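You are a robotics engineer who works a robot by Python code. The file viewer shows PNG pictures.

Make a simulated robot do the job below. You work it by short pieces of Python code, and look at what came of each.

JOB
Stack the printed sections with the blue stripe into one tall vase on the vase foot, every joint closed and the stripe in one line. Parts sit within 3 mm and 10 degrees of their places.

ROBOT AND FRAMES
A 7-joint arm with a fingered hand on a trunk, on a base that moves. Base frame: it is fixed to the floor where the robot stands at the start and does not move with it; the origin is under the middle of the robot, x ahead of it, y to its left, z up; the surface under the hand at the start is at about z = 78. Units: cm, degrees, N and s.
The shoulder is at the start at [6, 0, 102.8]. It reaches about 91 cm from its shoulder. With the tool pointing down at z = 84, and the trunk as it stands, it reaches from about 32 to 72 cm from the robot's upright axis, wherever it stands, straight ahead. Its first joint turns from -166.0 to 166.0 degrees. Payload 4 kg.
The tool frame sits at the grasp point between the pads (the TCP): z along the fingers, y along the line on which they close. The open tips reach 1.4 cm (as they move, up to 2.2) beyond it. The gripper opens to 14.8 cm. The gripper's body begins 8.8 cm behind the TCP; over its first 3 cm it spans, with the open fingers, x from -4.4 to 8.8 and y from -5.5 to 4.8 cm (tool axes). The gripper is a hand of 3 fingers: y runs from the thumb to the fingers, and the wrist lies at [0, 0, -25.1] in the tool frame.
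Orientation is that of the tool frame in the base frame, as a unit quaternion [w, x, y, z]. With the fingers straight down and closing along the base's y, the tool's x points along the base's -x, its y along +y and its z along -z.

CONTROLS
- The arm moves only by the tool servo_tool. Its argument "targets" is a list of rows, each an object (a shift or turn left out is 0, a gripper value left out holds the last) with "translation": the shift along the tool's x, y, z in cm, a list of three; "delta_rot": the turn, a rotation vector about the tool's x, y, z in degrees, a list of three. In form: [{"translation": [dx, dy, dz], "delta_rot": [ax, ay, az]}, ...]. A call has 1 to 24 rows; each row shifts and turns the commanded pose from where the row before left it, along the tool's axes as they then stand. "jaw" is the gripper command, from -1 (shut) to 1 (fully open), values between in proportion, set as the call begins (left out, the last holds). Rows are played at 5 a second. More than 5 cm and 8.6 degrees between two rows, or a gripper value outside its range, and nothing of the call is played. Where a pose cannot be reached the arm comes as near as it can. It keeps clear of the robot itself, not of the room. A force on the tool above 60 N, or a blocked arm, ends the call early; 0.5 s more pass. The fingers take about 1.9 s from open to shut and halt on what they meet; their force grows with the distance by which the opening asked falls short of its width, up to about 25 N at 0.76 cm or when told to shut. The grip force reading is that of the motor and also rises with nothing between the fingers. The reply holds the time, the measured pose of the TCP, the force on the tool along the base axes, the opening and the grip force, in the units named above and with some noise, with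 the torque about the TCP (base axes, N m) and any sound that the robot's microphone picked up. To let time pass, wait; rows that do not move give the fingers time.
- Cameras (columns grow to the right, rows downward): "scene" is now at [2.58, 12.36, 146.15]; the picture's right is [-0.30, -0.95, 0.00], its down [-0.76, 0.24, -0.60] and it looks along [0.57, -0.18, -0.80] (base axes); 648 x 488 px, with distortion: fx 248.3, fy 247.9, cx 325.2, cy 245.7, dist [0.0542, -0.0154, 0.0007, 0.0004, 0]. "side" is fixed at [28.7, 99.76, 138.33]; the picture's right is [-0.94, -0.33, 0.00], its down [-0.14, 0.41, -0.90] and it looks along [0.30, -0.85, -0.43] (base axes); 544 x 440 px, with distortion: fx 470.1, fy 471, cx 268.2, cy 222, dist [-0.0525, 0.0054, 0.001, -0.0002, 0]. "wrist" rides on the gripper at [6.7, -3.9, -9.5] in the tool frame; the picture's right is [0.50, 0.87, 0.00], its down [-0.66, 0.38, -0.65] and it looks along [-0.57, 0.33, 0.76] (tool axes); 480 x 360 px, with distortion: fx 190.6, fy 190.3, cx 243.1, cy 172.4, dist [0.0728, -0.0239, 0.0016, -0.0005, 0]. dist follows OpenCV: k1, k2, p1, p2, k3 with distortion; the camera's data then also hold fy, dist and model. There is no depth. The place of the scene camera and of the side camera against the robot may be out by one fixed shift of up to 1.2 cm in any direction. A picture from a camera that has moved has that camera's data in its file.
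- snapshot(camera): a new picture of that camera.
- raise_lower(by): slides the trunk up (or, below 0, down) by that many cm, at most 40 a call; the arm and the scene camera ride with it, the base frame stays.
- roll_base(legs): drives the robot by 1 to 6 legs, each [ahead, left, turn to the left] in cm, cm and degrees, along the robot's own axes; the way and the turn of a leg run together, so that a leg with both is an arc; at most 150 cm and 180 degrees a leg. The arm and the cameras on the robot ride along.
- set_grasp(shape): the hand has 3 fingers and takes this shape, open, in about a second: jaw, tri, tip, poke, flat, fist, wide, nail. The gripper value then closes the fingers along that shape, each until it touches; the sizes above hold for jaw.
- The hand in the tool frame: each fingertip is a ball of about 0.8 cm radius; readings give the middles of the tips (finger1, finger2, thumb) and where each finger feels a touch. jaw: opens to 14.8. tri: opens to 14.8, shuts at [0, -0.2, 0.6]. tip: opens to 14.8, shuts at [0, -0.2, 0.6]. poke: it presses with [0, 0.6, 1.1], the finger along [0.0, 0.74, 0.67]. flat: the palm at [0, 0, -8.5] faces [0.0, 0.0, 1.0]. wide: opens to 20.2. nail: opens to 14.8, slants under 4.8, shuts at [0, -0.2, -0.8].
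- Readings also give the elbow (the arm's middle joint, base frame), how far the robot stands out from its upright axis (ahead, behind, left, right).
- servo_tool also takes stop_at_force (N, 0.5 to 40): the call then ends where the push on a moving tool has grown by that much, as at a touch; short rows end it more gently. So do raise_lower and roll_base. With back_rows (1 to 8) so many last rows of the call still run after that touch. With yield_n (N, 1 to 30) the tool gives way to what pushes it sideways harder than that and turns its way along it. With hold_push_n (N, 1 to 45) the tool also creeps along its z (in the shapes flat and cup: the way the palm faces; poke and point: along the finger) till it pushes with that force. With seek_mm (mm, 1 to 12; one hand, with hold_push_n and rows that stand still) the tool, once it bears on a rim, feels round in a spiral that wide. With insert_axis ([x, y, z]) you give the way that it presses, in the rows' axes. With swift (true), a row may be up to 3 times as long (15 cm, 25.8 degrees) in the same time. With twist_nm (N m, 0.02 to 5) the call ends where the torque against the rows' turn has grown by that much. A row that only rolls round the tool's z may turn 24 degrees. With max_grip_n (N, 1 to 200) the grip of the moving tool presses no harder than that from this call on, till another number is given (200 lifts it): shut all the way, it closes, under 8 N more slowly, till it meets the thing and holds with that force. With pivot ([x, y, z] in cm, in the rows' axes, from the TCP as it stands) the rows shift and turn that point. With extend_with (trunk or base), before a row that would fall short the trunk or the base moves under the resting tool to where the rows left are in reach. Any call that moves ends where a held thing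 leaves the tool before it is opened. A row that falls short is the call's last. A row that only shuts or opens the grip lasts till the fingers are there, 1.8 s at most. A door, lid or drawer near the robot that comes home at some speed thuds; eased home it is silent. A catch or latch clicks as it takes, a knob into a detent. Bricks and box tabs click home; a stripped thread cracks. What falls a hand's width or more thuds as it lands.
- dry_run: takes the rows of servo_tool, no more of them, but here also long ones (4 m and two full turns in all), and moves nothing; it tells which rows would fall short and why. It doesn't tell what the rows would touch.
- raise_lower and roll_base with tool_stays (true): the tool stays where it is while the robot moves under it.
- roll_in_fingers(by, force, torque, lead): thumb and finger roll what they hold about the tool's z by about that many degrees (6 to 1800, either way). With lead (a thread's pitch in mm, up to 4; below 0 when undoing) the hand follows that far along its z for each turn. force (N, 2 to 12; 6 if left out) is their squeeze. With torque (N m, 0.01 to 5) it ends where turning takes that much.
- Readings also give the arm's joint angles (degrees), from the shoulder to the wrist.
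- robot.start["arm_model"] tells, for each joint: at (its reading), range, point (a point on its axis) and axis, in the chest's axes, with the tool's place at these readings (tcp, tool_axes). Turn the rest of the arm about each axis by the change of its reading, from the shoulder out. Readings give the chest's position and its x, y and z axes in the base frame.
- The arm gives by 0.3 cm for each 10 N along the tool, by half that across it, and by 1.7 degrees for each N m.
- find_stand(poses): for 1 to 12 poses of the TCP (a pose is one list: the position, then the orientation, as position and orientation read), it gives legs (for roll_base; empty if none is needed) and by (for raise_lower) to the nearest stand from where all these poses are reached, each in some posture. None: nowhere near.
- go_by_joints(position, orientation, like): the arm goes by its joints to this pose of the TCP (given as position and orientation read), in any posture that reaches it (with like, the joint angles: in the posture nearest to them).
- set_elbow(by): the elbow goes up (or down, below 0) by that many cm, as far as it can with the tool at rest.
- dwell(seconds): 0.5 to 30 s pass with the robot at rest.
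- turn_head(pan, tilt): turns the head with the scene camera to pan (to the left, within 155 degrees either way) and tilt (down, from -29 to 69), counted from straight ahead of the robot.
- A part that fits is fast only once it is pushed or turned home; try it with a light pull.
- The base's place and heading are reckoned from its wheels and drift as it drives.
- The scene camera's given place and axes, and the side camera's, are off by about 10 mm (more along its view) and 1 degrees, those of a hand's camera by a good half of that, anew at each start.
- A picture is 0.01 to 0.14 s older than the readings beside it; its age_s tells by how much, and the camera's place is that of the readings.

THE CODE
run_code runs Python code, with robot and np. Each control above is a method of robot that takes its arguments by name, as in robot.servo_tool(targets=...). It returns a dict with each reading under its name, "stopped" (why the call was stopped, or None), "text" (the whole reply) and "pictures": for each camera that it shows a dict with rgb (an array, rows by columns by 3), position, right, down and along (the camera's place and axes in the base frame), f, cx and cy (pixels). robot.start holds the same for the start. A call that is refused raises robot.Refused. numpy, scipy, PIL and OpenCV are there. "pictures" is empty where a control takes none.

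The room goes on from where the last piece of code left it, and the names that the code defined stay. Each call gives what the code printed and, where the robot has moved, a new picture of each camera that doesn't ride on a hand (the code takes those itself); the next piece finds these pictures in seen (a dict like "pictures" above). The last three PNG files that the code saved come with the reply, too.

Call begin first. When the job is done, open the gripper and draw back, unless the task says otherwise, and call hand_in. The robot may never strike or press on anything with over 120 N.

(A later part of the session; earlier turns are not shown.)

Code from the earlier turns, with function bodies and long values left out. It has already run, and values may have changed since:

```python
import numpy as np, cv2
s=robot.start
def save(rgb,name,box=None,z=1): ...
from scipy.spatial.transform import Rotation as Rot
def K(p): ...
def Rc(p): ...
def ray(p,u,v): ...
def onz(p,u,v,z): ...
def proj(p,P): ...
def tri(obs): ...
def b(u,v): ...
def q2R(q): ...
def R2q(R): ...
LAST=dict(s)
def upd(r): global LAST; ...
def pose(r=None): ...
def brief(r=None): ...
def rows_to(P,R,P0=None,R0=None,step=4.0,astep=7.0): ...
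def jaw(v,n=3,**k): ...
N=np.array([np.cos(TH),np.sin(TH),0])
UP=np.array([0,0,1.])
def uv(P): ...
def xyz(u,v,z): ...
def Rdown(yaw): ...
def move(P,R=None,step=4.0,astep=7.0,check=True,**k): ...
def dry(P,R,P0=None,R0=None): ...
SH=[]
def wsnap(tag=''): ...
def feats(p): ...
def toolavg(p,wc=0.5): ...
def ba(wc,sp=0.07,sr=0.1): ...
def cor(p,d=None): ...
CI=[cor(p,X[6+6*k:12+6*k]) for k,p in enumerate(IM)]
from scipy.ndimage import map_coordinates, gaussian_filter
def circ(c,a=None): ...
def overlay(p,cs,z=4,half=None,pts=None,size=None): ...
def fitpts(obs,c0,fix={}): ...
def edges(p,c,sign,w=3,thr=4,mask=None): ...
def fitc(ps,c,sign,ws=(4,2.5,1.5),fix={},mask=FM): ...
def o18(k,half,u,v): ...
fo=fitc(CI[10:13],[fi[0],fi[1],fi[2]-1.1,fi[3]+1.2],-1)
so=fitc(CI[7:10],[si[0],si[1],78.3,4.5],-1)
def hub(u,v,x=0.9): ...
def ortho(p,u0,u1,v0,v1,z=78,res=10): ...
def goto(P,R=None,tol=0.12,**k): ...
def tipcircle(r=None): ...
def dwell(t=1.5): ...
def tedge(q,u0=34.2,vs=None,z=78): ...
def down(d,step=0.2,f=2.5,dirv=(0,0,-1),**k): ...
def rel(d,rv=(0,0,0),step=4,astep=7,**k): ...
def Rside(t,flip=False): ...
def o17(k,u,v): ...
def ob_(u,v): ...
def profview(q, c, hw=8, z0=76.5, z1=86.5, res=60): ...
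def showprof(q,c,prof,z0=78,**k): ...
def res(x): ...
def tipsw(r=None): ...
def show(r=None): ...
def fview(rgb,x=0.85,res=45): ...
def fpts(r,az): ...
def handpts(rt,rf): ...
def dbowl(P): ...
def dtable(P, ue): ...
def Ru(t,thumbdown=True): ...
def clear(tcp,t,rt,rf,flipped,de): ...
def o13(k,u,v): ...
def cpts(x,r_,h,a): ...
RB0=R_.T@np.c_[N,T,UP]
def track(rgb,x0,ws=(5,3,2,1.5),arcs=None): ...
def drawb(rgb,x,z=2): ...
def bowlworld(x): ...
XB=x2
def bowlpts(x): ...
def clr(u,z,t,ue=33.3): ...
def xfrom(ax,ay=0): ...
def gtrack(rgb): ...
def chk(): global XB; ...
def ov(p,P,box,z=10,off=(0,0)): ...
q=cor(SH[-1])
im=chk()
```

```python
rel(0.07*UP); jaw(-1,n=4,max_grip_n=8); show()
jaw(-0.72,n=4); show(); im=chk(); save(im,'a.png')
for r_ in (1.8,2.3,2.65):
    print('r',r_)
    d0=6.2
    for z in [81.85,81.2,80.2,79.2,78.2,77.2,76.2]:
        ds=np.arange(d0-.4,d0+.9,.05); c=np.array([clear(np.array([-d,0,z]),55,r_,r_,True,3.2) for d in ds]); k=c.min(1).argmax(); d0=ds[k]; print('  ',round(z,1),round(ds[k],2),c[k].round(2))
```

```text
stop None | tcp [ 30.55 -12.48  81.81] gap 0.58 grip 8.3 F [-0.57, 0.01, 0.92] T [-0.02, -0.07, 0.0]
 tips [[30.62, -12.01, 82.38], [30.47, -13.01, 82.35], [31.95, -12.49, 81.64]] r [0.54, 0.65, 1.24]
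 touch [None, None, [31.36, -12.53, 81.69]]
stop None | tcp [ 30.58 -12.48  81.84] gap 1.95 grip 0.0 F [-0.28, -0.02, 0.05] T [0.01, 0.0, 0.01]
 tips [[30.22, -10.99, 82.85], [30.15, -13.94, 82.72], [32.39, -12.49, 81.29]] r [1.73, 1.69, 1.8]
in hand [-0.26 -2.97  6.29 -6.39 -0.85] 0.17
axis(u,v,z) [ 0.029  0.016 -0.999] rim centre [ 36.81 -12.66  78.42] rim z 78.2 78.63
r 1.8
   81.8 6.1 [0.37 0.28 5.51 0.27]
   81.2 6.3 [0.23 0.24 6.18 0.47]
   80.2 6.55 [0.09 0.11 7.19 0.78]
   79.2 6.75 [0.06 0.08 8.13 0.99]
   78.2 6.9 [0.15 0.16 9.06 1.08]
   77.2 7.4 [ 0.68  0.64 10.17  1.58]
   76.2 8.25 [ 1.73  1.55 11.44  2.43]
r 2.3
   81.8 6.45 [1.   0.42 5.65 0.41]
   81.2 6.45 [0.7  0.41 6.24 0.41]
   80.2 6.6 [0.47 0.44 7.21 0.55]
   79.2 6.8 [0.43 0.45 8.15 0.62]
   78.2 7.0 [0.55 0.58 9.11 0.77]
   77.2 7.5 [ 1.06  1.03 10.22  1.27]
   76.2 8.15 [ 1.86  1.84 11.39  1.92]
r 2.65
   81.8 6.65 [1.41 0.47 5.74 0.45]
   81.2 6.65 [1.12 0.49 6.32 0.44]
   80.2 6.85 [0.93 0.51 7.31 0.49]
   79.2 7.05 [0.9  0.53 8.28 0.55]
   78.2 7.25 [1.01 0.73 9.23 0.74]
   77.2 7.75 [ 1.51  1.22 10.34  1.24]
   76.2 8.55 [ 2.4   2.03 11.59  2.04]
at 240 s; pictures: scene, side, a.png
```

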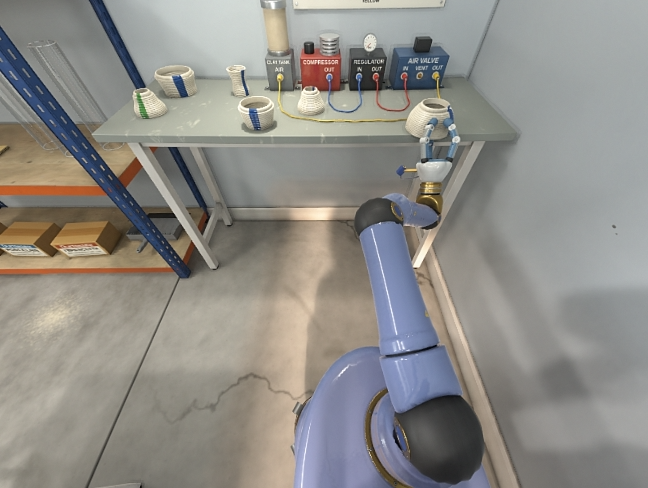

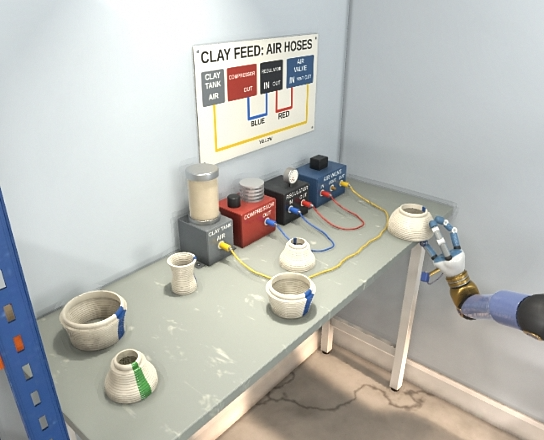

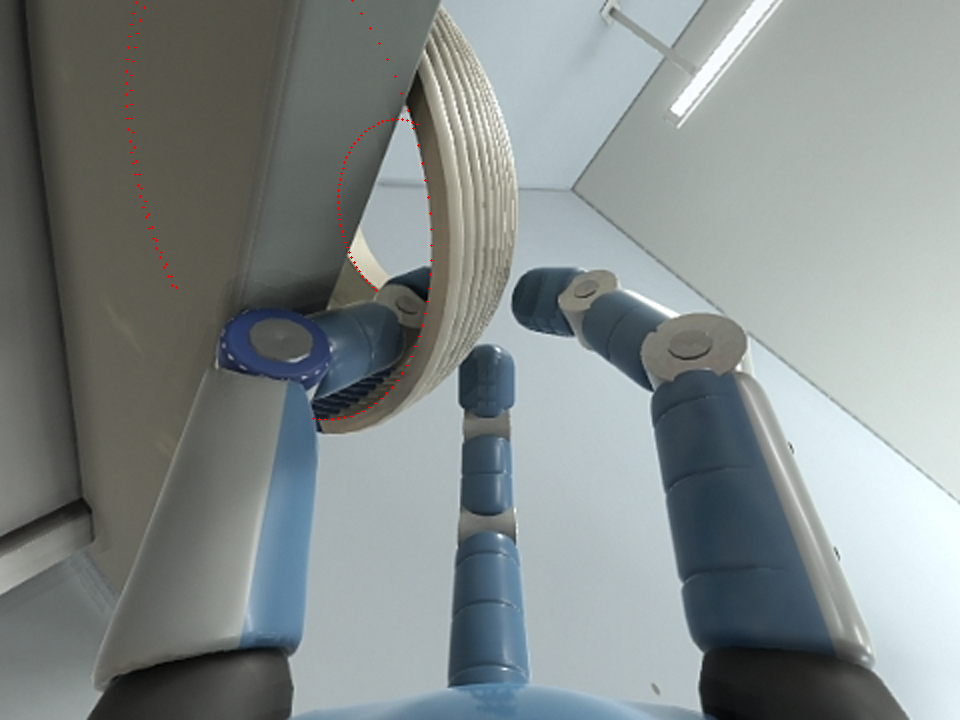

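```python
R55=Rside(55)
rel(-0.35*N); jaw(-0.55,n=3); show()
for u,z in [(30.1,81.0),(29.95,80.2),(29.75,79.2),(29.5,78.2),(29.0,77.2),(28.2,76.0),(26,74.5)]:
    r=move(xyz(u,-12.5,z),R55,step=0.3,check=False,stop_at_force=3); show()
    if r['stopped'] or (r.get('touch') and any(t is not None for t in r['touch'])): break
p=wsnap('out'); save(p['rgb'],'a.png',None,2); brief()
```

```text
stop None | tcp [ 30.15 -12.48  81.86] gap 3.17 grip 0.0 F [-0.11, 0.03, 0.16] T [0.04, -0.01, 0.02]
 tips [[29.57, -10.37, 83.07], [29.53, -14.6, 83.01], [32.51, -12.56, 80.91]] r [2.41, 2.42, 2.48]
stop None | tcp [ 30.14 -12.51  81.03] gap 3.17 grip 0.0 F [0.0, 0.0, 0.9] T [0.01, -0.01, -0.03]
 tips [[29.55, -10.4, 82.25], [29.55, -14.63, 82.19], [32.48, -12.56, 80.05]] r [2.41, 2.42, 2.48]
stop None | tcp [ 29.95 -12.6   80.2 ] gap 3.17 grip 0.1 F [0.0, -0.6, 0.1] T [0.0, -0.02, -0.02]
 tips [[29.37, -10.49, 81.41], [29.33, -14.72, 81.36], [32.3, -12.68, 79.24]] r [2.41, 2.42, 2.48]
stop None | tcp [ 29.77 -12.43  79.12] gap 3.17 grip 0.0 F [0.1, -0.5, -0.9] T [0.0, 0.03, -0.03]
 tips [[29.19, -10.32, 80.33], [29.15, -14.55, 80.28], [32.12, -12.51, 78.16]] r [2.41, 2.42, 2.48]
stop None | tcp [ 29.52 -12.59  78.11] gap 3.17 grip 0.1 F [-0.7, 0.3, -0.5] T [0.05, 0.01, 0.02]
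 tips [[28.95, -10.48, 79.33], [28.91, -14.71, 79.27], [31.87, -12.67, 77.14]] r [2.41, 2.42, 2.48]
stop None | tcp [ 29.09 -12.56  77.35] gap 3.17 grip 0.0 F [0.0, -0.3, 0.3] T [0.0, -0.02, -0.01]
 tips [[28.51, -10.45, 78.57], [28.5, -14.68, 78.51], [31.43, -12.62, 76.37]] r [2.41, 2.42, 2.48]
stop None | tcp [ 28.07 -12.46  75.99] gap 3.17 grip 0.2 F [0.4, -0.6, 0.0] T [-0.02, 0.0, -0.02]
 tips [[27.48, -10.34, 77.18], [27.47, -14.57, 77.16], [30.42, -12.53, 75.03]] r [2.41, 2.42, 2.48]
stop None | tcp [ 25.94 -12.36  74.51] gap 3.2 grip 0.0 F [0.5, -0.8, 0.3] T [0.01, -0.02, -0.03]
 tips [[25.36, -10.26, 75.74], [25.33, -14.49, 75.65], [28.29, -12.43, 73.55]] r [2.41, 2.42, 2.48]
{'stopped': None, 'time_s': 251.7, 'position': [19.93, -20.7, 74.51], 'orientation': [0.784, 0.248, 0.167, 0.544], 'ft_force': [0.5, -0.8, 0.3], 'torque': [0.01, -0.02, -0.03], 'finger_gap': 3.2, 'grip_force': 0.0, 'joint angles': [-19.7, 86.5, -56.6, 89.0, 52.3, -105.3, 53.3]}
at 252 s; pictures: scene, side, a.png
```

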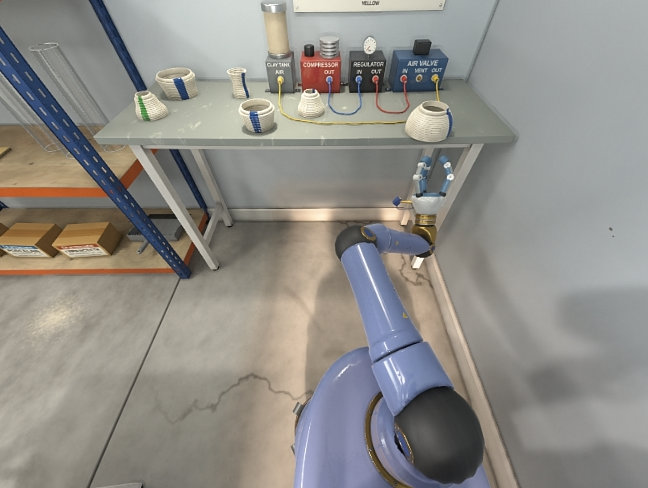

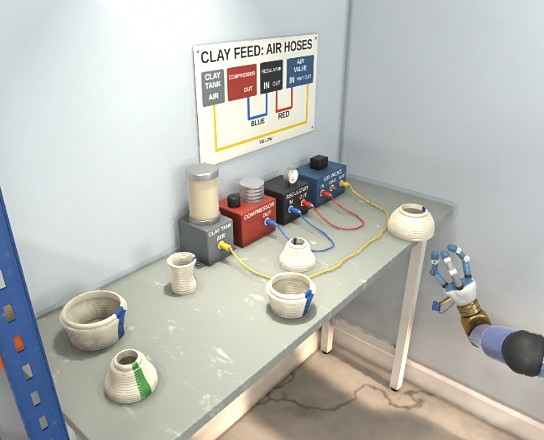

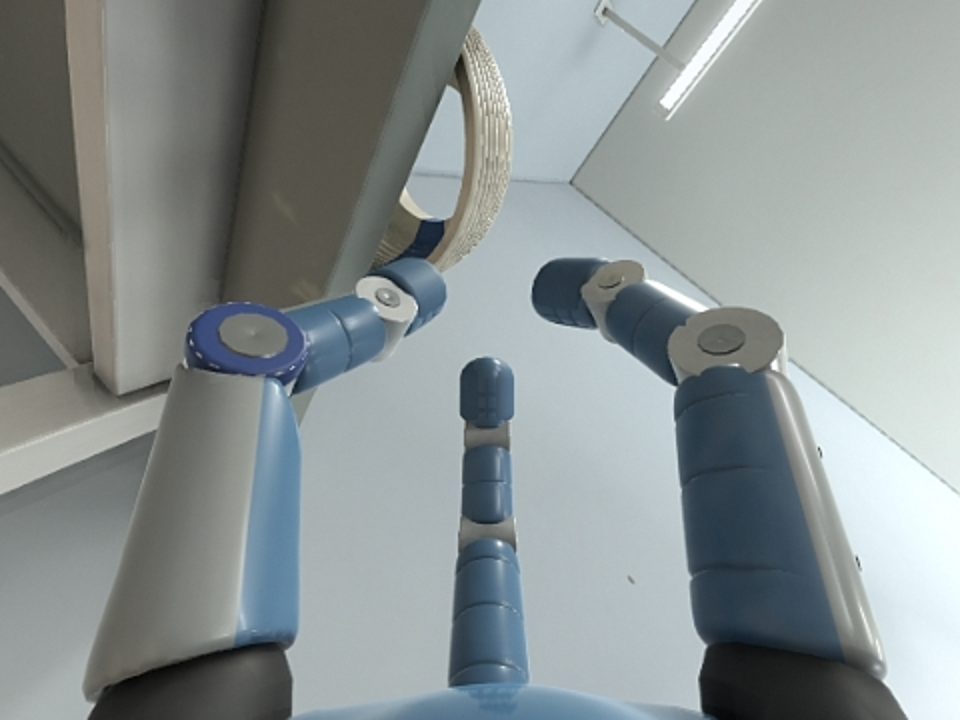

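```python
for u,z,t in [(21,76,40),(20,84,10),(20,94,-20)]:
    r=move(xyz(u,-11,z),Rside(t),step=3,astep=6); brief()
r=upd(robot.raise_lower(by=20,tool_stays=True)); brief()
r=move(xyz(18,-8,100),Rside(-60),step=3,astep=6); brief()
r=upd(robot.raise_lower(by=15,tool_stays=True)); brief(); print(r['trunk travel left (down, up)'])
r=move(xyz(12,-6,100),Rside(-90),step=3,astep=6); print(r['text'])
jaw(1)
```

```text
{'stopped': None, 'time_s': 252.8, 'position': [15.82, -17.73, 75.74], 'orientation': [0.748, 0.347, 0.239, 0.513], 'ft_force': [-1.4, 0.1, -0.6], 'torque': [0.0, -0.01, 0.0], 'finger_gap': 3.2, 'grip_force': 0.1, 'joint angles': [-31.0, 85.4, -63.3, 114.7, 46.0, -102.4, 66.1]}
{'stopped': None, 'time_s': 254.3, 'position': [14.85, -17.22, 84.16], 'orientation': [0.628, 0.528, 0.365, 0.44], 'ft_force': [-0.1, 0.0, -0.1], 'torque': [0.02, 0.01, 0.02], 'finger_gap': 3.2, 'grip_force': 0.1, 'joint angles': [-40.8, 73.4, -95.3, 130.7, -6.0, -91.5, 83.4]}
{'stopped': None, 'time_s': 256.0, 'position': [14.83, -17.29, 94.12], 'orientation': [0.473, 0.673, 0.468, 0.323], 'ft_force': [0.0, -1.0, -0.5], 'torque': [-0.02, 0.01, -0.02], 'finger_gap': 3.2, 'grip_force': 0.1, 'joint angles': [-37.9, 61.3, -122.1, 104.4, -59.6, -89.4, 110.6]}
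{'stopped': None, 'time_s': 259.5, 'position': [14.85, -17.29, 93.91], 'orientation': [0.473, 0.673, 0.468, 0.323], 'ft_force': [-0.1, 0.0, 0.5], 'torque': [-0.02, 0.0, 0.0], 'finger_gap': 3.2, 'grip_force': 0.2, 'joint angles': [-40.1, 76.2, -102.3, 126.5, -38.5, -88.9, 91.5]}
{'stopped': None, 'time_s': 261.3, 'position': [14.11, -13.81, 100.25], 'orientation': [0.214, 0.795, 0.549, 0.148], 'ft_force': [-0.3, 0.3, 0.3], 'torque': [0.01, 0.01, 0.01], 'finger_gap': 3.2, 'grip_force': 0.1, 'joint angles': [-35.7, 64.2, -115.2, 90.6, -90.6, -98.3, 120.9]}
{'stopped': None, 'time_s': 263.9, 'position': [14.05, -13.78, 100.11], 'orientation': [0.211, 0.795, 0.549, 0.147], 'ft_force': [0.7, -0.2, 0.1], 'torque': [0.04, 0.02, -0.02], 'finger_gap': 3.2, 'grip_force': 0.1, 'joint angles': [-39.9, 75.5, -103.9, 107.9, -80.0, -88.3, 110.3]}
[-50.4, 8.6]
time_s: 265.4
position: [9.15, -9.89, 100.07]
orientation: [0.001, 0.822, 0.57, -0.001]
ft_force: [0.7, -0.1, -0.3]
torque: [-0.03, 0.02, -0.04]
finger_gap: 3.2
grip_force: 0.0
shape: jaw
fingertips: [[2.11, 1.17, 0.66], [-2.12, 1.16, 0.6], [-0.07, -2.48, 0.56]]
joint angles: [-36.8, 70.9, -100.6, 91.3, -109.7, -99.5, 121.6]
elbow: [-0.47, 20.58, 118.59]
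joints allow a turn about the tool's z of: [50.0, -320.0]
trunk travel left (down, up): [-50.4, 8.6]
robot x, y, heading: [-37.14, 17.49, -21.0]
stands out: [58.3, 32.8, 32.9, 28.1]
chest position: [-37.29, 17.56, 106.83]
chest axes: [[0.9337, -0.3581, -0.0001], [0.3581, 0.9337, -0.0001], [0.0001, 0.0001, 1.0]]
head pan, tilt: [0.0, 50.0]
at 268 s; pictures: scene, side
```

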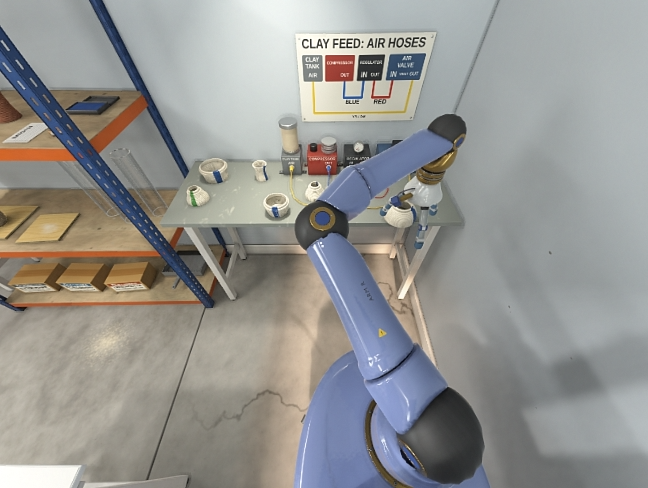

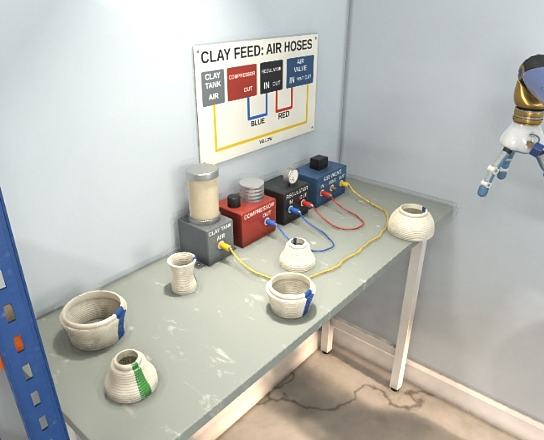

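```python
r=upd(robot.set_elbow(by=20)); brief(); print(r['elbow'])
r=upd(robot.set_elbow(by=10)); brief(); print(r['elbow'])
r=upd(robot.roll_base(legs=[[26,8,0]])); brief(); b_=r['robot x, y, heading']; print(b_,uv([b_[0],b_[1],0]),uv(pose()[0]),r['stands out'])
n3=len(SH)
goto(xyz(36.7,-12.5,94),Rdown(-110.6)); wsnap('up'); brief()
goto(xyz(36.7,-12.5,92),Rdown(-40)); wsnap('up'); brief()
goto(xyz(39,-6,92),Rdown(-110.6)); wsnap('up'); brief()
save(np.hstack([p['rgb'] for p in SH[n3:]]),'a.png',None,1.3)
```

```text
{'stopped': None, 'time_s': 269.4, 'position': [9.16, -9.95, 99.96], 'orientation': [0.001, 0.822, 0.57, 0.0], 'ft_force': [-0.6, -0.4, -0.1], 'torque': [0.03, 0.01, -0.03], 'finger_gap': 14.72, 'grip_force': 0.1, 'joint angles': [-14.5, 28.2, -34.6, 91.3, -162.9, -65.7, 155.5]}
[-13.45, 11.05, 135.26]
{'stopped': None, 'time_s': 269.9, 'position': [9.13, -9.97, 99.94], 'orientation': [0.001, 0.822, 0.57, 0.0], 'ft_force': [-0.1, -0.4, -0.1], 'torque': [-0.01, 0.0, -0.02], 'finger_gap': 14.72, 'grip_force': 0.1, 'joint angles': [-14.6, 28.3, -34.8, 91.3, -162.8, -65.7, 155.4]}
[-13.45, 11.05, 135.26]
{'stopped': None, 'time_s': 272.6, 'position': [36.76, -12.01, 99.99], 'orientation': [0.001, 0.822, 0.569, 0.0], 'ft_force': [0.7, -0.2, 0.6], 'torque': [-0.02, 0.0, -0.01], 'finger_gap': 14.72, 'grip_force': 0.1, 'joint angles': [-14.6, 28.2, -34.8, 91.4, -162.8, -65.7, 155.4]}
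[-9.46, 15.19, -21.1] [-14.2   10.89   0.  ] [38.64  1.69 99.99] [58.6, 31.9, 32.9, 29.2]
{'stopped': None, 'time_s': 274.4, 'position': [30.01, -24.56, 94.02], 'orientation': [-0.001, 0.823, 0.569, 0.0], 'ft_force': [-1.0, 0.3, 0.1], 'torque': [-0.05, 0.01, 0.01], 'finger_gap': 14.72, 'grip_force': 0.0, 'joint angles': [-5.7, 43.2, -50.0, 88.2, -144.7, -65.3, 127.7]}
{'stopped': None, 'time_s': 277.1, 'position': [30.03, -24.59, 91.92], 'orientation': [0.001, 0.34, 0.94, -0.002], 'ft_force': [-0.3, 0.6, 0.4], 'torque': [0.0, 0.0, -0.02], 'finger_gap': 14.72, 'grip_force': 0.1, 'joint angles': [-2.9, 43.0, -44.7, 89.5, -147.0, -61.2, 58.4]}
{'stopped': None, 'time_s': 280.0, 'position': [34.23, -19.21, 92.13], 'orientation': [-0.002, 0.822, 0.57, 0.001], 'ft_force': [1.2, 0.8, -0.8], 'torque': [0.02, -0.04, 0.0], 'finger_gap': 14.72, 'grip_force': 0.1, 'joint angles': [-19.1, 49.8, -60.6, 91.0, -133.7, -67.5, 127.8]}
at 280 s; pictures: scene, side, a.png
```

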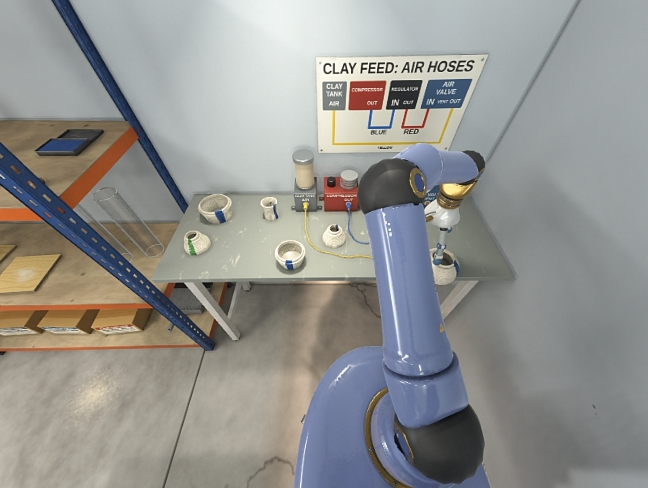

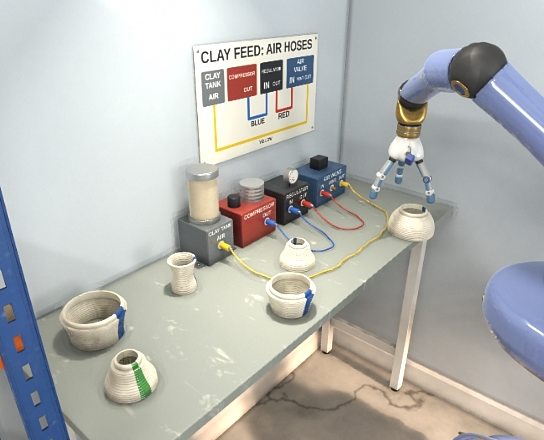

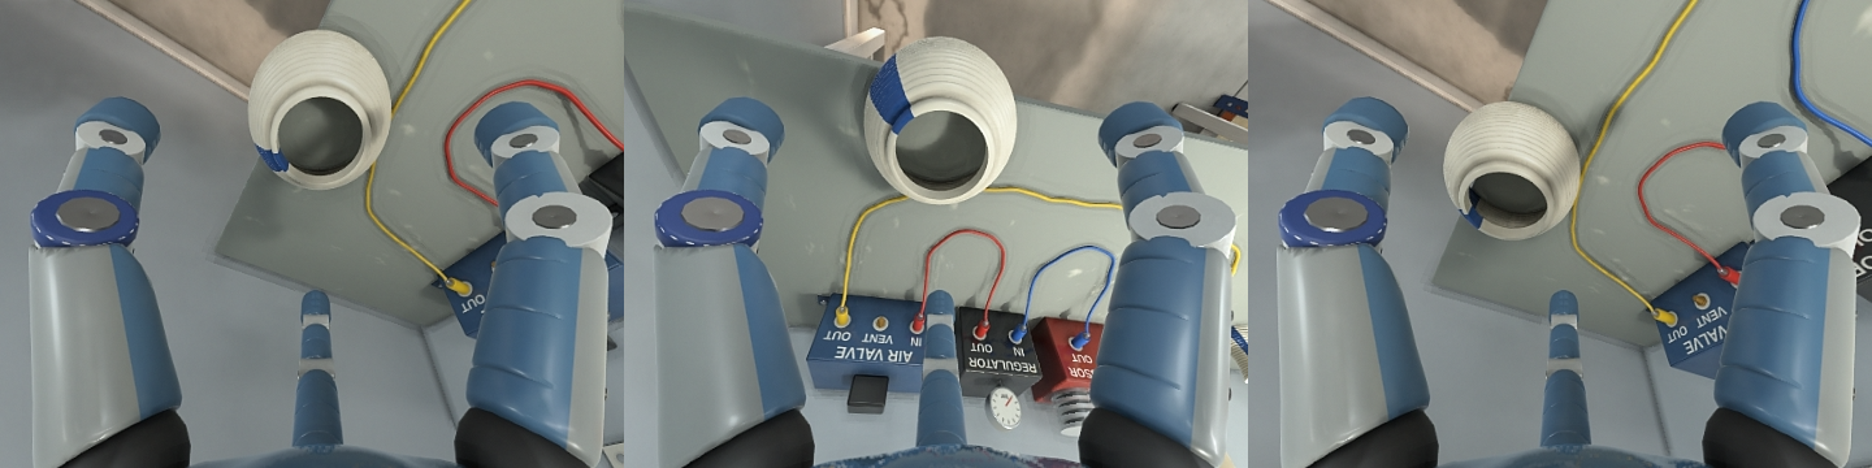

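```python
Q=[cor(p) for p in SH[n3:]]
def stripe(ps,c,zr,verbose=True):
    # stripe azimuth (base frame) from rings (z,r) seen in pictures
    a=np.arange(0,360,.5); out=[]
    for p in ps:
        im=p['rgb'].astype(float); bl=(im[...,2]-im[...,0])/(im[...,2]+im[...,0]+20)
        for z,r_ in zr:
            q=proj(p,circ([c[0],c[1],z,r_],np.radians(a))); f=map_coordinates(bl,q.T[::-1],order=1)
            k=np.convolve(np.r_[f[-20:],f,f[:20]],np.ones(41)/41,'valid').argmax(); fr=np.roll(f,360-k); hi=np.median(fr[345:376]); lo=np.median(f)
            if hi-lo<.12: continue
            th=(hi+lo)/2; i=360;j=360
            while i>0 and fr[i]>th: i-=1
            while j<719 and fr[j]>th: j+=1
            out.append((round((a[k]+(i+j-720)/4)%360,1),(j-i-1)/2))
    if verbose: print('stripe',[(float(x),float(y)) for x,y in out])
    return out
ob=[o13(0,u,v) for u,v in [(277,137),(363,137),(320,97),(320,175)]]+[o13(1,u,v) for u,v in [(897,152),(987,152),(941,110),(941,193)]]+[o13(2,u,v) for u,v in [(1469,200),(1545,200),(1507,172)]]
c,e=fitpts(ob,[*xyz(36.7,-12.5,84.5),3.38]);print(uv(c[:3]),c[3],e)
bh=fitc(Q[:2],c,1,ws=(3,2,1.5)); print(uv(bh[:3]))
bo=fitc(Q,[bh[0],bh[1],79.6,6.45],-1,ws=(3,2,1.5)); print(uv(bo[:3]))
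stripe(Q,bh,[(84.9,3.65)])
save(np.hstack([overlay(q,[bh,bo],size=500) for q in Q]),'a.png')
move(xyz(26,12,112),Rdown(-110.6),check=False); brief()
P,R=pose()
try:
    r=upd(robot.go_by_joints(position=[float(x) for x in P],orientation=R2q(R),like=[0,0,0,100,0,80,0])); print(r['text'])
except robot.Refused as e: print('refused',e)
```

```text
[ 37.08 -12.25  84.25] 3.194279046933172 0.05046236924817249
[ 30.45 -24.61  83.68   3.26] 0.047 143
[ 37.16 -12.33  83.68]
[ 30.43 -24.61  79.82   6.5 ] 0.06 162
[ 37.14 -12.33  79.82]
stripe [(212.0, 26.5), (212.8, 26.0), (213.2, 28.0)]
{'stopped': None, 'time_s': 282.1, 'position': [28.33, 2.0, 111.87], 'orientation': [0.003, 0.821, 0.57, 0.001], 'ft_force': [-0.1, 0.1, -0.5], 'torque': [0.03, 0.0, 0.0], 'finger_gap': 14.72, 'grip_force': 0.0, 'joint angles': [-78.6, 39.2, -111.1, 105.9, -143.7, -89.9, 141.7]}
refused it found no way there; nothing moved
at 282 s; pictures: scene, side, a.png
```

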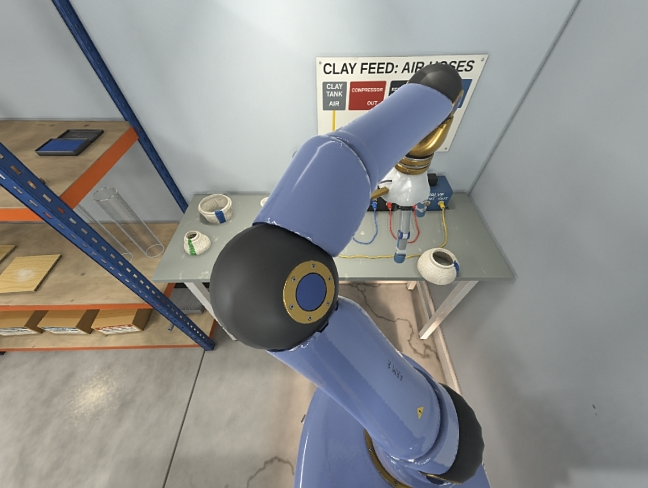

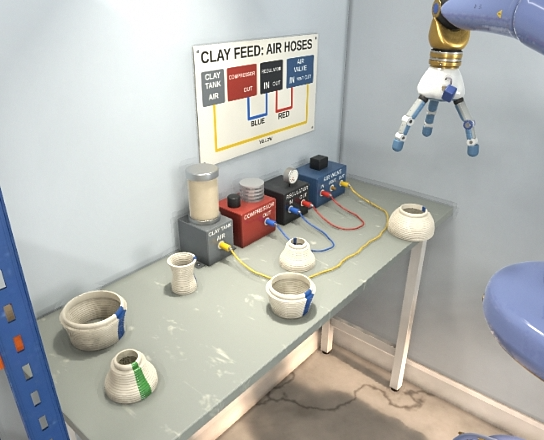

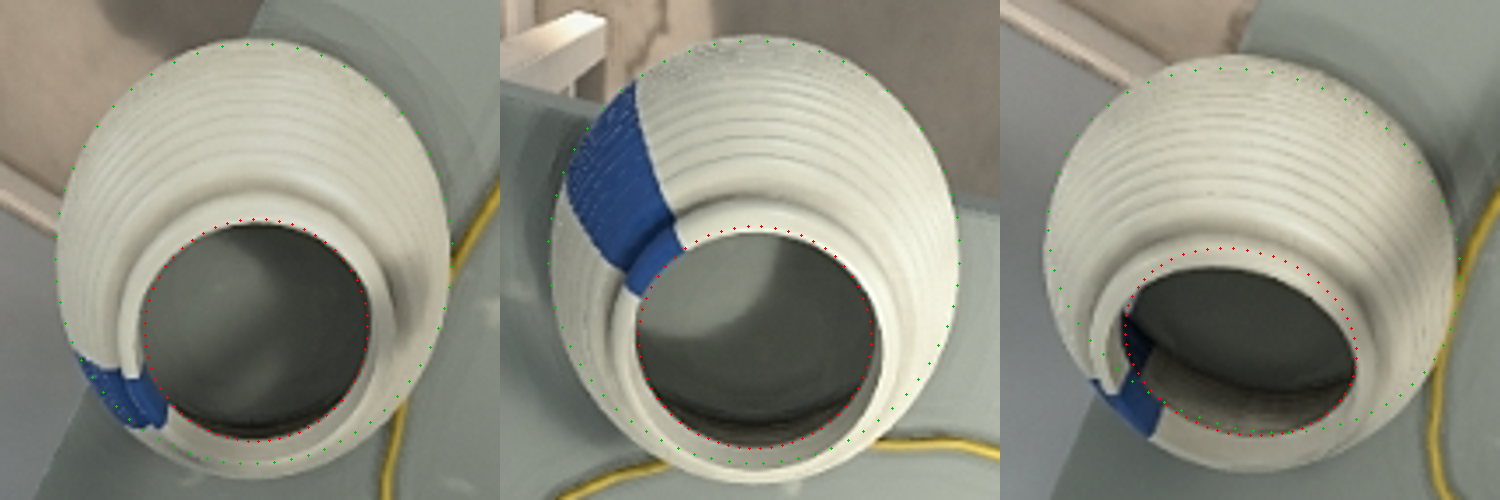

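```python
AM=s['arm_model']
def fk(q):
    pts=[np.array(p,float) for p in AM['point']]+[np.array(AM['tcp'],float)]; ax=[np.array(a,float) for a in AM['axis']]; Rt=np.array(AM['tool_axes'],float).T
    for i in range(7):
        Ri=Rot.from_rotvec(np.radians(q[i]-AM['at'][i])*ax[i]/np.linalg.norm(ax[i])).as_matrix()
        for j in range(i+1,8): pts[j]=pts[i]+Ri@(pts[j]-pts[i])
        for j in range(i+1,7): ax[j]=Ri@ax[j]
        Rt=Ri@Rt
    C=np.array(LAST['chest axes'],float).T; o=np.array(LAST['chest position'],float); U_,_,V_=np.linalg.svd(C@Rt)
    return o+C@pts[7],U_@V_,[o+C@p for p in pts]
P,R,_=fk(LAST['joint angles']); print(P.round(2),pose()[0],np.degrees(np.linalg.norm(Rot.from_matrix(R.T@pose()[1]).as_rotvec())))
SEQ=[[-40,15,-55,100,-140,-60,130],[-10,8,-10,100,-120,-25,110],[-10,8,-10,100,-100,15,90],[-10,8,-10,100,-30,20,30],[-10,8,-10,100,0,70,0]]
for q_ in SEQ:
    P,R,pts=fk(q_); print(q_,uv(P),uv(pts[3]),uv(pts[5]))
```

```text
[ 28.42   1.95 111.97] [ 28.33   2.   111.87] 0.1419787827369475
[-40, 15, -55, 100, -140, -60, 130] [ 40.72  13.64 109.86] [  1.63  15.53 138.95] [ 32.04   6.13 132.15]
[-10, 8, -10, 100, -120, -25, 110] [ 51.62  20.14 121.09] [ -0.32  11.75 139.81] [ 31.58  11.38 133.34]
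[-10, 8, -10, 100, -100, 15, 90] [ 54.93   4.69 127.12] [ -0.32  11.75 139.81] [ 31.58  11.38 133.34]
[-10, 8, -10, 100, -30, 20, 30] [ 51.68   6.62 119.13] [ -0.32  11.75 139.81] [ 31.58  11.38 133.33]
[-10, 8, -10, 100, 0, 70, 0] [ 32.49  10.77 108.29] [ -0.32  11.75 139.81] [ 31.58  11.38 133.33]
at 282 s; pictures: none, as the robot has not moved
```

```python
for q_ in SEQ:
    P,R,pts=fk(q_)
    try:
        r=upd(robot.go_by_joints(position=[float(x) for x in P],orientation=R2q(R),like=q_)); brief()
    except robot.Refused as e: print('refused',e); break
```

```text
{'stopped': None, 'time_s': 284.1, 'position': [42.98, -1.6, 109.85], 'orientation': [0.098, 0.69, 0.684, 0.215], 'ft_force': [-0.5, 0.9, -0.6], 'torque': [-0.01, -0.01, 0.01], 'finger_gap': 14.72, 'grip_force': 0.1, 'joint angles': [-39.4, 15.0, -54.4, 99.8, -140.1, -60.2, 130.0]}
{'stopped': None, 'time_s': 285.8, 'position': [55.29, 0.66, 121.02], 'orientation': [0.352, 0.587, 0.633, 0.362], 'ft_force': [-0.2, 0.3, 0.0], 'torque': [0.0, -0.01, 0.02], 'finger_gap': 14.72, 'grip_force': 0.0, 'joint angles': [-15.8, 8.2, -16.5, 99.9, -118.9, -25.9, 109.4]}
{'stopped': None, 'time_s': 287.1, 'position': [52.96, -14.94, 127.18], 'orientation': [0.58, 0.651, 0.448, 0.199], 'ft_force': [-0.3, 0.0, 0.1], 'torque': [-0.03, -0.01, 0.02], 'finger_gap': 14.72, 'grip_force': 0.1, 'joint angles': [-10.4, 7.9, -10.6, 100.0, -99.6, 14.8, 89.7]}
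{'stopped': None, 'time_s': 288.9, 'position': [50.66, -11.97, 119.12], 'orientation': [0.423, 0.754, 0.464, 0.194], 'ft_force': [0.3, 0.5, -0.1], 'torque': [0.01, 0.03, -0.01], 'finger_gap': 14.72, 'grip_force': 0.1, 'joint angles': [-5.9, 7.8, -5.4, 100.1, -31.9, 20.4, 31.6]}
{'stopped': None, 'time_s': 290.4, 'position': [34.16, -1.33, 108.25], 'orientation': [0.023, 0.824, 0.566, 0.002], 'ft_force': [-1.2, -0.9, 0.4], 'torque': [0.03, 0.0, 0.02], 'finger_gap': 14.72, 'grip_force': 0.1, 'joint angles': [-6.2, 7.7, -5.8, 100.4, -0.6, 69.6, 0.7]}
at 290 s; pictures: scene, side
```

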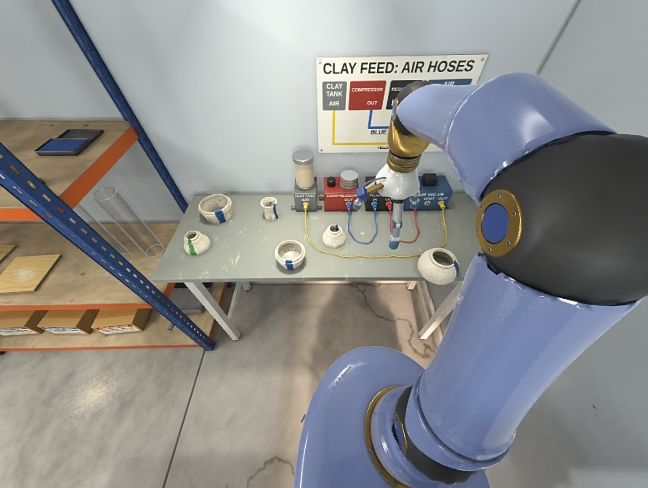

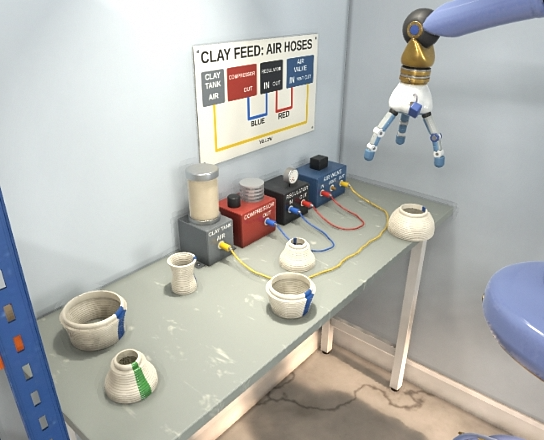

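```python
print('foot'); stripe(CI[10:13],fo,[(84.0,4.35),(83.0,5.0)]); print('shoulder'); stripe(CI[7:10],so,[(84.5,1.9),(82,3.5)])
Rg=Rdown(-110.6); cb=np.array([30.44,-24.61,0])
goto(cb+[0,0,92],Rg); p=wsnap('up'); q=cor(p)
c=fitc([q],[30.44,-24.61,79.82,6.5],-1,ws=(3,2,1.5),fix={2:79.82}); cb[:2]=(cb[:2]+c[:2])/2
goto(cb+[0,0,86],Rg); goto(cb+[0,0,80.1],Rg,step=0.5,stop_at_force=3); show()
p=wsnap('up'); save(p['rgb'],'a.png',None,2)
```

```text
foot
stripe [(160.0, 26.5), (159.0, 27.5), (159.0, 27.5), (159.0, 27.5), (159.0, 27.5), (159.5, 27.5)]
shoulder
stripe [(312.8, 27.0), (305.5, 26.5), (305.2, 24.0), (304.5, 23.5)]
[ 30.5  -24.9   79.82   6.61] 0.065 68
stop None | tcp [ 37.27 -12.41  80.04] gap 14.72 grip 0.0 F [0.4, 0.0, 0.7] T [-0.01, 0.05, -0.04]
 tips [[41.38, -5.29, 79.45], [41.38, -19.59, 79.46], [29.08, -12.46, 79.49]] r [8.23, 8.27, 8.19]
at 297 s; pictures: scene, side, a.png
```

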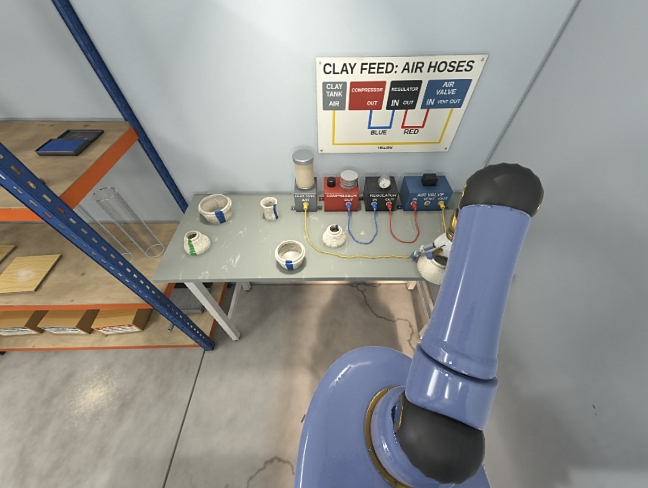

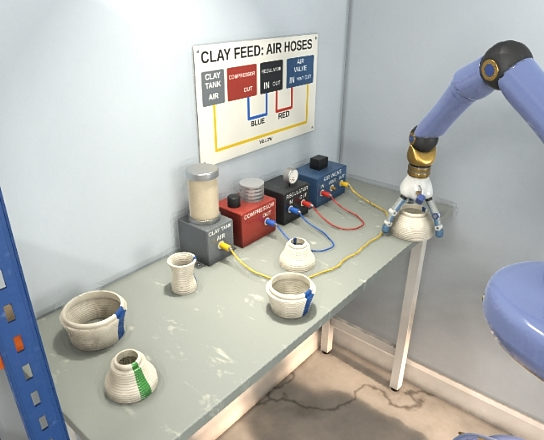

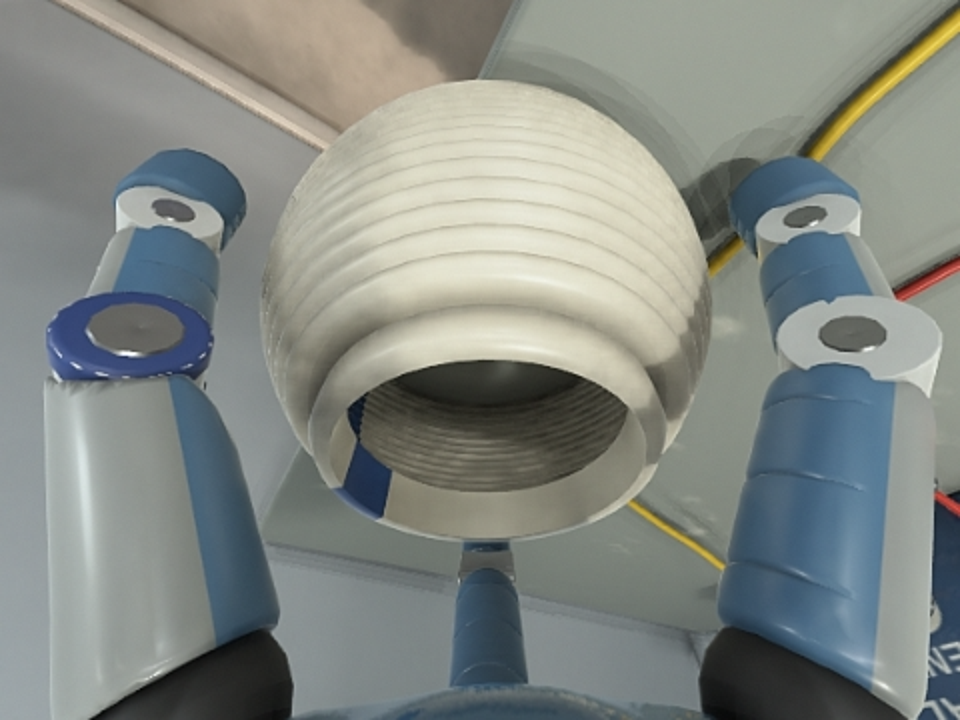

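```python
jaw(-1,max_grip_n=14); show(); print(tipcircle())
rel(1.0*UP+0.0*N,step=0.3); rel(4*N+1*UP,step=1); dwell(1.5); show(); print(tipcircle())
p=wsnap('up held'); save(p['rgb'],'a.png',None,2)
```

```text
stop None | tcp [ 37.3  -12.4   80.09] gap 12.2 grip 13.9 F [0.23, -0.03, -0.01] T [0.01, 0.01, -0.03]
 tips [[40.68, -6.46, 79.49], [40.62, -18.29, 79.55], [30.28, -12.35, 79.47]] r [6.84, 6.76, 7.02]
 touch [[40.48, -6.97, 79.43], [40.49, -17.84, 79.47], [30.85, -12.41, 79.4]]
(array([ 0.05, -0.15,  0.59]), 6.87)
F [0.19, 0.17, -2.16] [0.2, 0.2, -1.8] [0.02, -0.02, -0.02] [34.26, -26.27, 82.01]
stop None | tcp [ 41.31 -12.54  82.01] gap 12.13 grip 14.1 F [0.19, 0.17, -2.16] T [0.02, -0.02, -0.02]
 tips [[44.7, -6.59, 81.41], [44.63, -18.42, 81.47], [34.33, -12.56, 81.31]] r [6.84, 6.76, 6.98]
 touch [[44.47, -7.19, 81.33], [44.55, -17.9, 81.36], [34.78, -12.53, 81.3]]
(array([ 0.05, -0.12,  0.61]), 6.86)
at 303 s; pictures: scene, side, a.png
```

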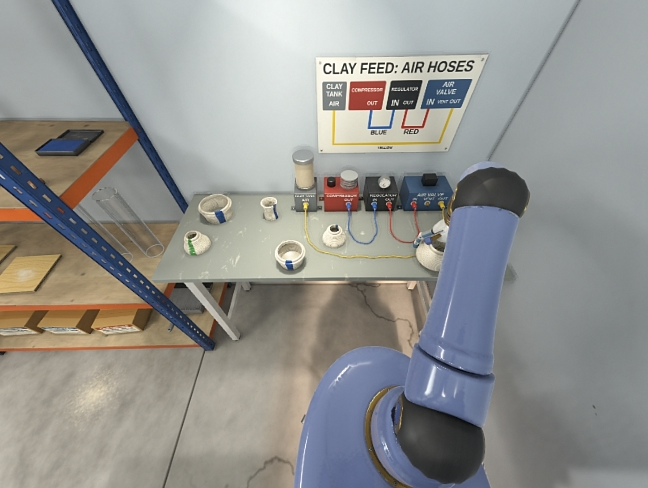

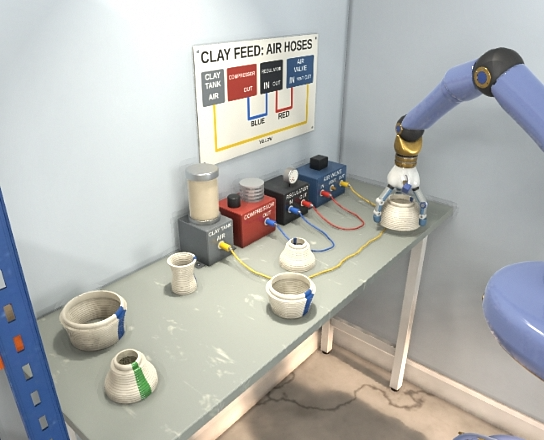

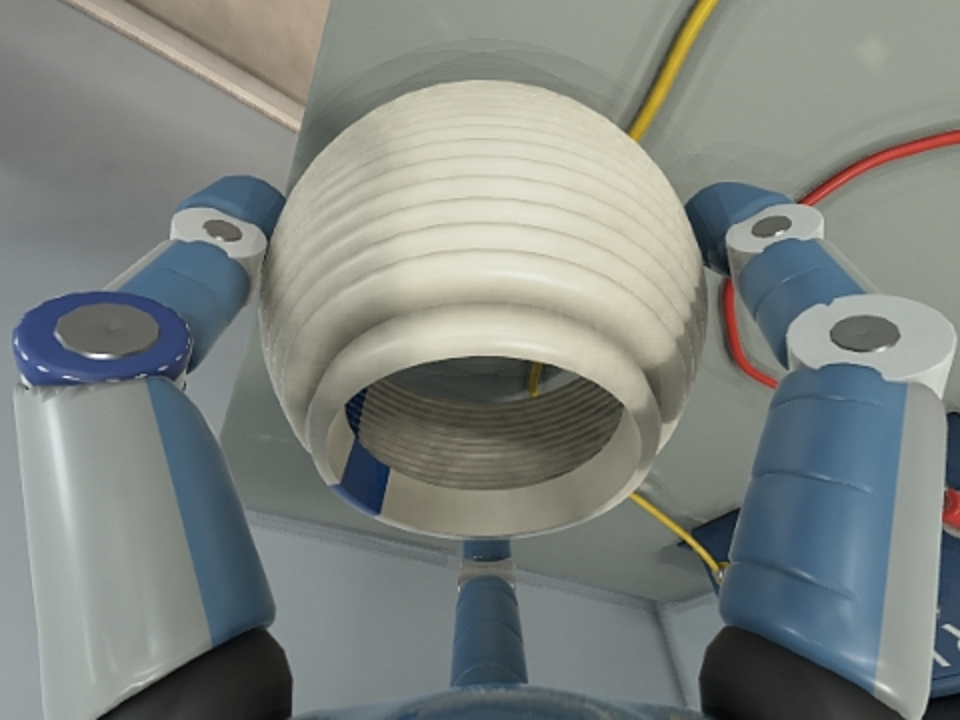

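```python
move(xyz(41,-12,92),Rg,step=2,check=False); move(xyz(36,18,92),Rg,step=2.5,check=False)
r=upd(robot.roll_base(legs=[[12.5,37,0]])); brief(); b_=r['robot x, y, heading']; print(b_,uv([b_[0],b_[1],0]),uv(pose()[0]),r['stands out']); show()
r=upd(robot.turn_head(pan=0,tilt=55))
p=wsnap('carry'); save(p['rgb'],'a.png',None,2)
```

```text
{'stopped': None, 'time_s': 310.6, 'position': [65.21, 34.53, 91.9], 'orientation': [0.004, 0.82, 0.573, 0.001], 'ft_force': [-0.7, -0.5, -3.1], 'torque': [0.0, -0.01, 0.01], 'finger_gap': 12.14, 'grip_force': 14.3, 'joint angles': [-18.4, 26.8, -11.3, 104.8, 6.6, 48.7, 3.6]}
[14.96, 45.35, -20.4] [-1.95 47.71  0.  ] [48.89 55.27 91.9 ] [55.6, 33.9, 32.9, 29.7]
stop None | tcp [48.89 55.27 91.9 ] gap 12.14 grip 14.3 F [-0.7, -0.5, -3.1] T [0.0, -0.01, 0.01]
 tips [[52.24, 61.23, 91.31], [52.26, 49.4, 91.39], [41.91, 55.16, 91.18]] r [6.84, 6.76, 6.99]
 touch [[52.05, 60.73, 91.19], [52.09, 49.86, 91.28], [42.53, 55.23, 91.17]]
at 312 s; pictures: scene, side, a.png
```

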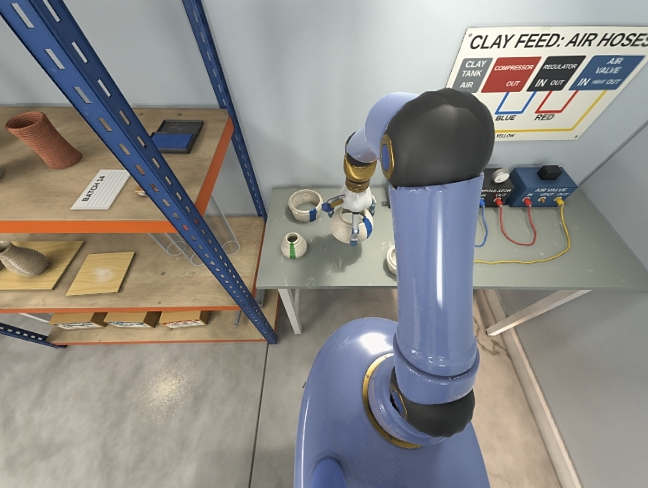

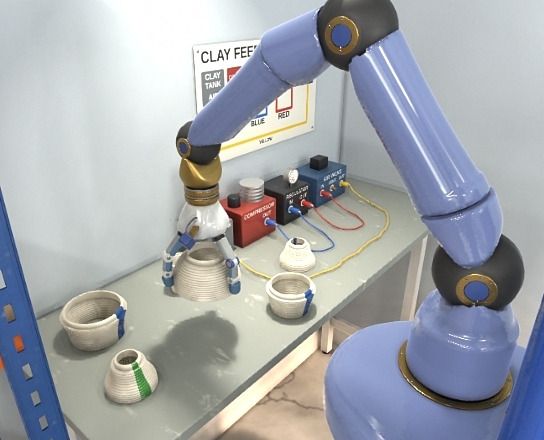

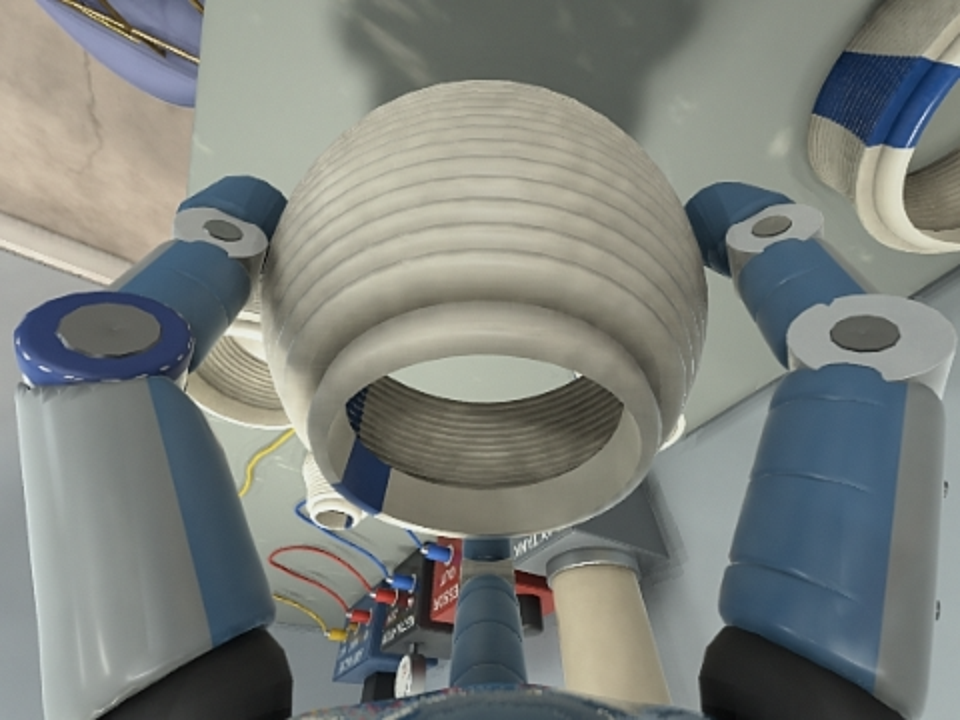

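```python
goto(xyz(46,56,86),Rg,step=2); goto(xyz(46,56,80.8),Rg,step=0.7,stop_at_force=4); down(1.2,0.1,3.5); dwell(1); show()
if LAST['mean force'][2]>-1.2:
    jaw(1); rel(13*UP,step=2); show()
    VB=[wsnap('bowl')]
    goto(xyz(46,56,92),Rdown(-20)); VB.append(wsnap('bowl'))
    VG=[]
    for yaw,dv in [(-20,0),(-110,0),(-190,0)]:
        goto(xyz(65.7,68.5+dv,92),Rdown(yaw)); brief(); VG.append(wsnap('big'))
    save(np.hstack([p['rgb'] for p in VG]),'a.png',None,1.3)
```

```text
{'stopped': "stopped in row 10: the force on the tool changed by as much as was asked; the commanded pose now lies on the row's line, as far along as the tool got", 'time_s': 318.1, 'position': [62.87, 36.24, 80.2], 'orientation': [0.0, 0.823, 0.569, 0.0], 'ft_force': [0.3, -1.5, 0.0], 'torque': [-0.03, 0.11, -0.01], 'finger_gap': 12.24, 'grip_force': 13.5, 'joint angles': [-17.7, 37.3, -8.0, 113.2, 9.6, 30.0, 3.0]}
F [-0.46, -0.09, -0.46] [0.1, -0.5, -0.4] [-0.1, 0.06, -0.01] [62.87, 36.24, 80.19]
stop None | tcp [46.1  56.04 80.19] gap 12.22 grip 14.1 F [-0.46, -0.09, -0.46] T [-0.1, 0.06, -0.01]
 tips [[49.5, 61.98, 79.59], [49.53, 50.16, 79.49], [39.13, 56.11, 79.62]] r [6.84, 6.81, 6.97]
 touch [[49.3, 61.44, 79.46], [49.28, 50.67, 79.41], [39.64, 56.08, 79.52]]
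stop None | tcp [46.15 56.14 93.27] gap 14.79 grip 0.0 F [0.1, 0.0, -1.6] T [-0.02, 0.0, 0.02]
 tips [[50.18, 63.16, 92.67], [50.24, 49.04, 92.71], [37.95, 56.22, 92.64]] r [8.09, 8.19, 8.2]
{'stopped': None, 'time_s': 328.0, 'position': [85.88, 40.89, 91.95], 'orientation': [0.001, 0.176, 0.984, -0.002], 'ft_force': [0.0, -0.8, -0.9], 'torque': [0.0, 0.0, -0.01], 'finger_gap': 14.79, 'grip_force': 0.0, 'joint angles': [-16.3, 65.9, 8.4, 31.2, -8.0, 83.0, -69.5]}
{'stopped': None, 'time_s': 331.0, 'position': [85.47, 41.09, 91.9], 'orientation': [0.0, 0.818, 0.575, 0.001], 'ft_force': [0.1, 0.2, 0.3], 'torque': [-0.01, 0.0, 0.06], 'finger_gap': 14.79, 'grip_force': 0.1, 'joint angles': [-19.4, 64.8, -2.8, 33.2, 2.7, 81.9, 17.2]}
{'stopped': None, 'time_s': 334.3, 'position': [85.44, 41.06, 91.98], 'orientation': [0.001, 0.997, -0.083, 0.002], 'ft_force': [-0.7, 0.9, -0.1], 'torque': [-0.02, 0.01, 0.01], 'finger_gap': 14.79, 'grip_force': 0.2, 'joint angles': [-22.2, 65.0, -12.8, 33.6, 11.6, 82.0, 94.1]}
at 334 s; pictures: scene, side, a.png
```

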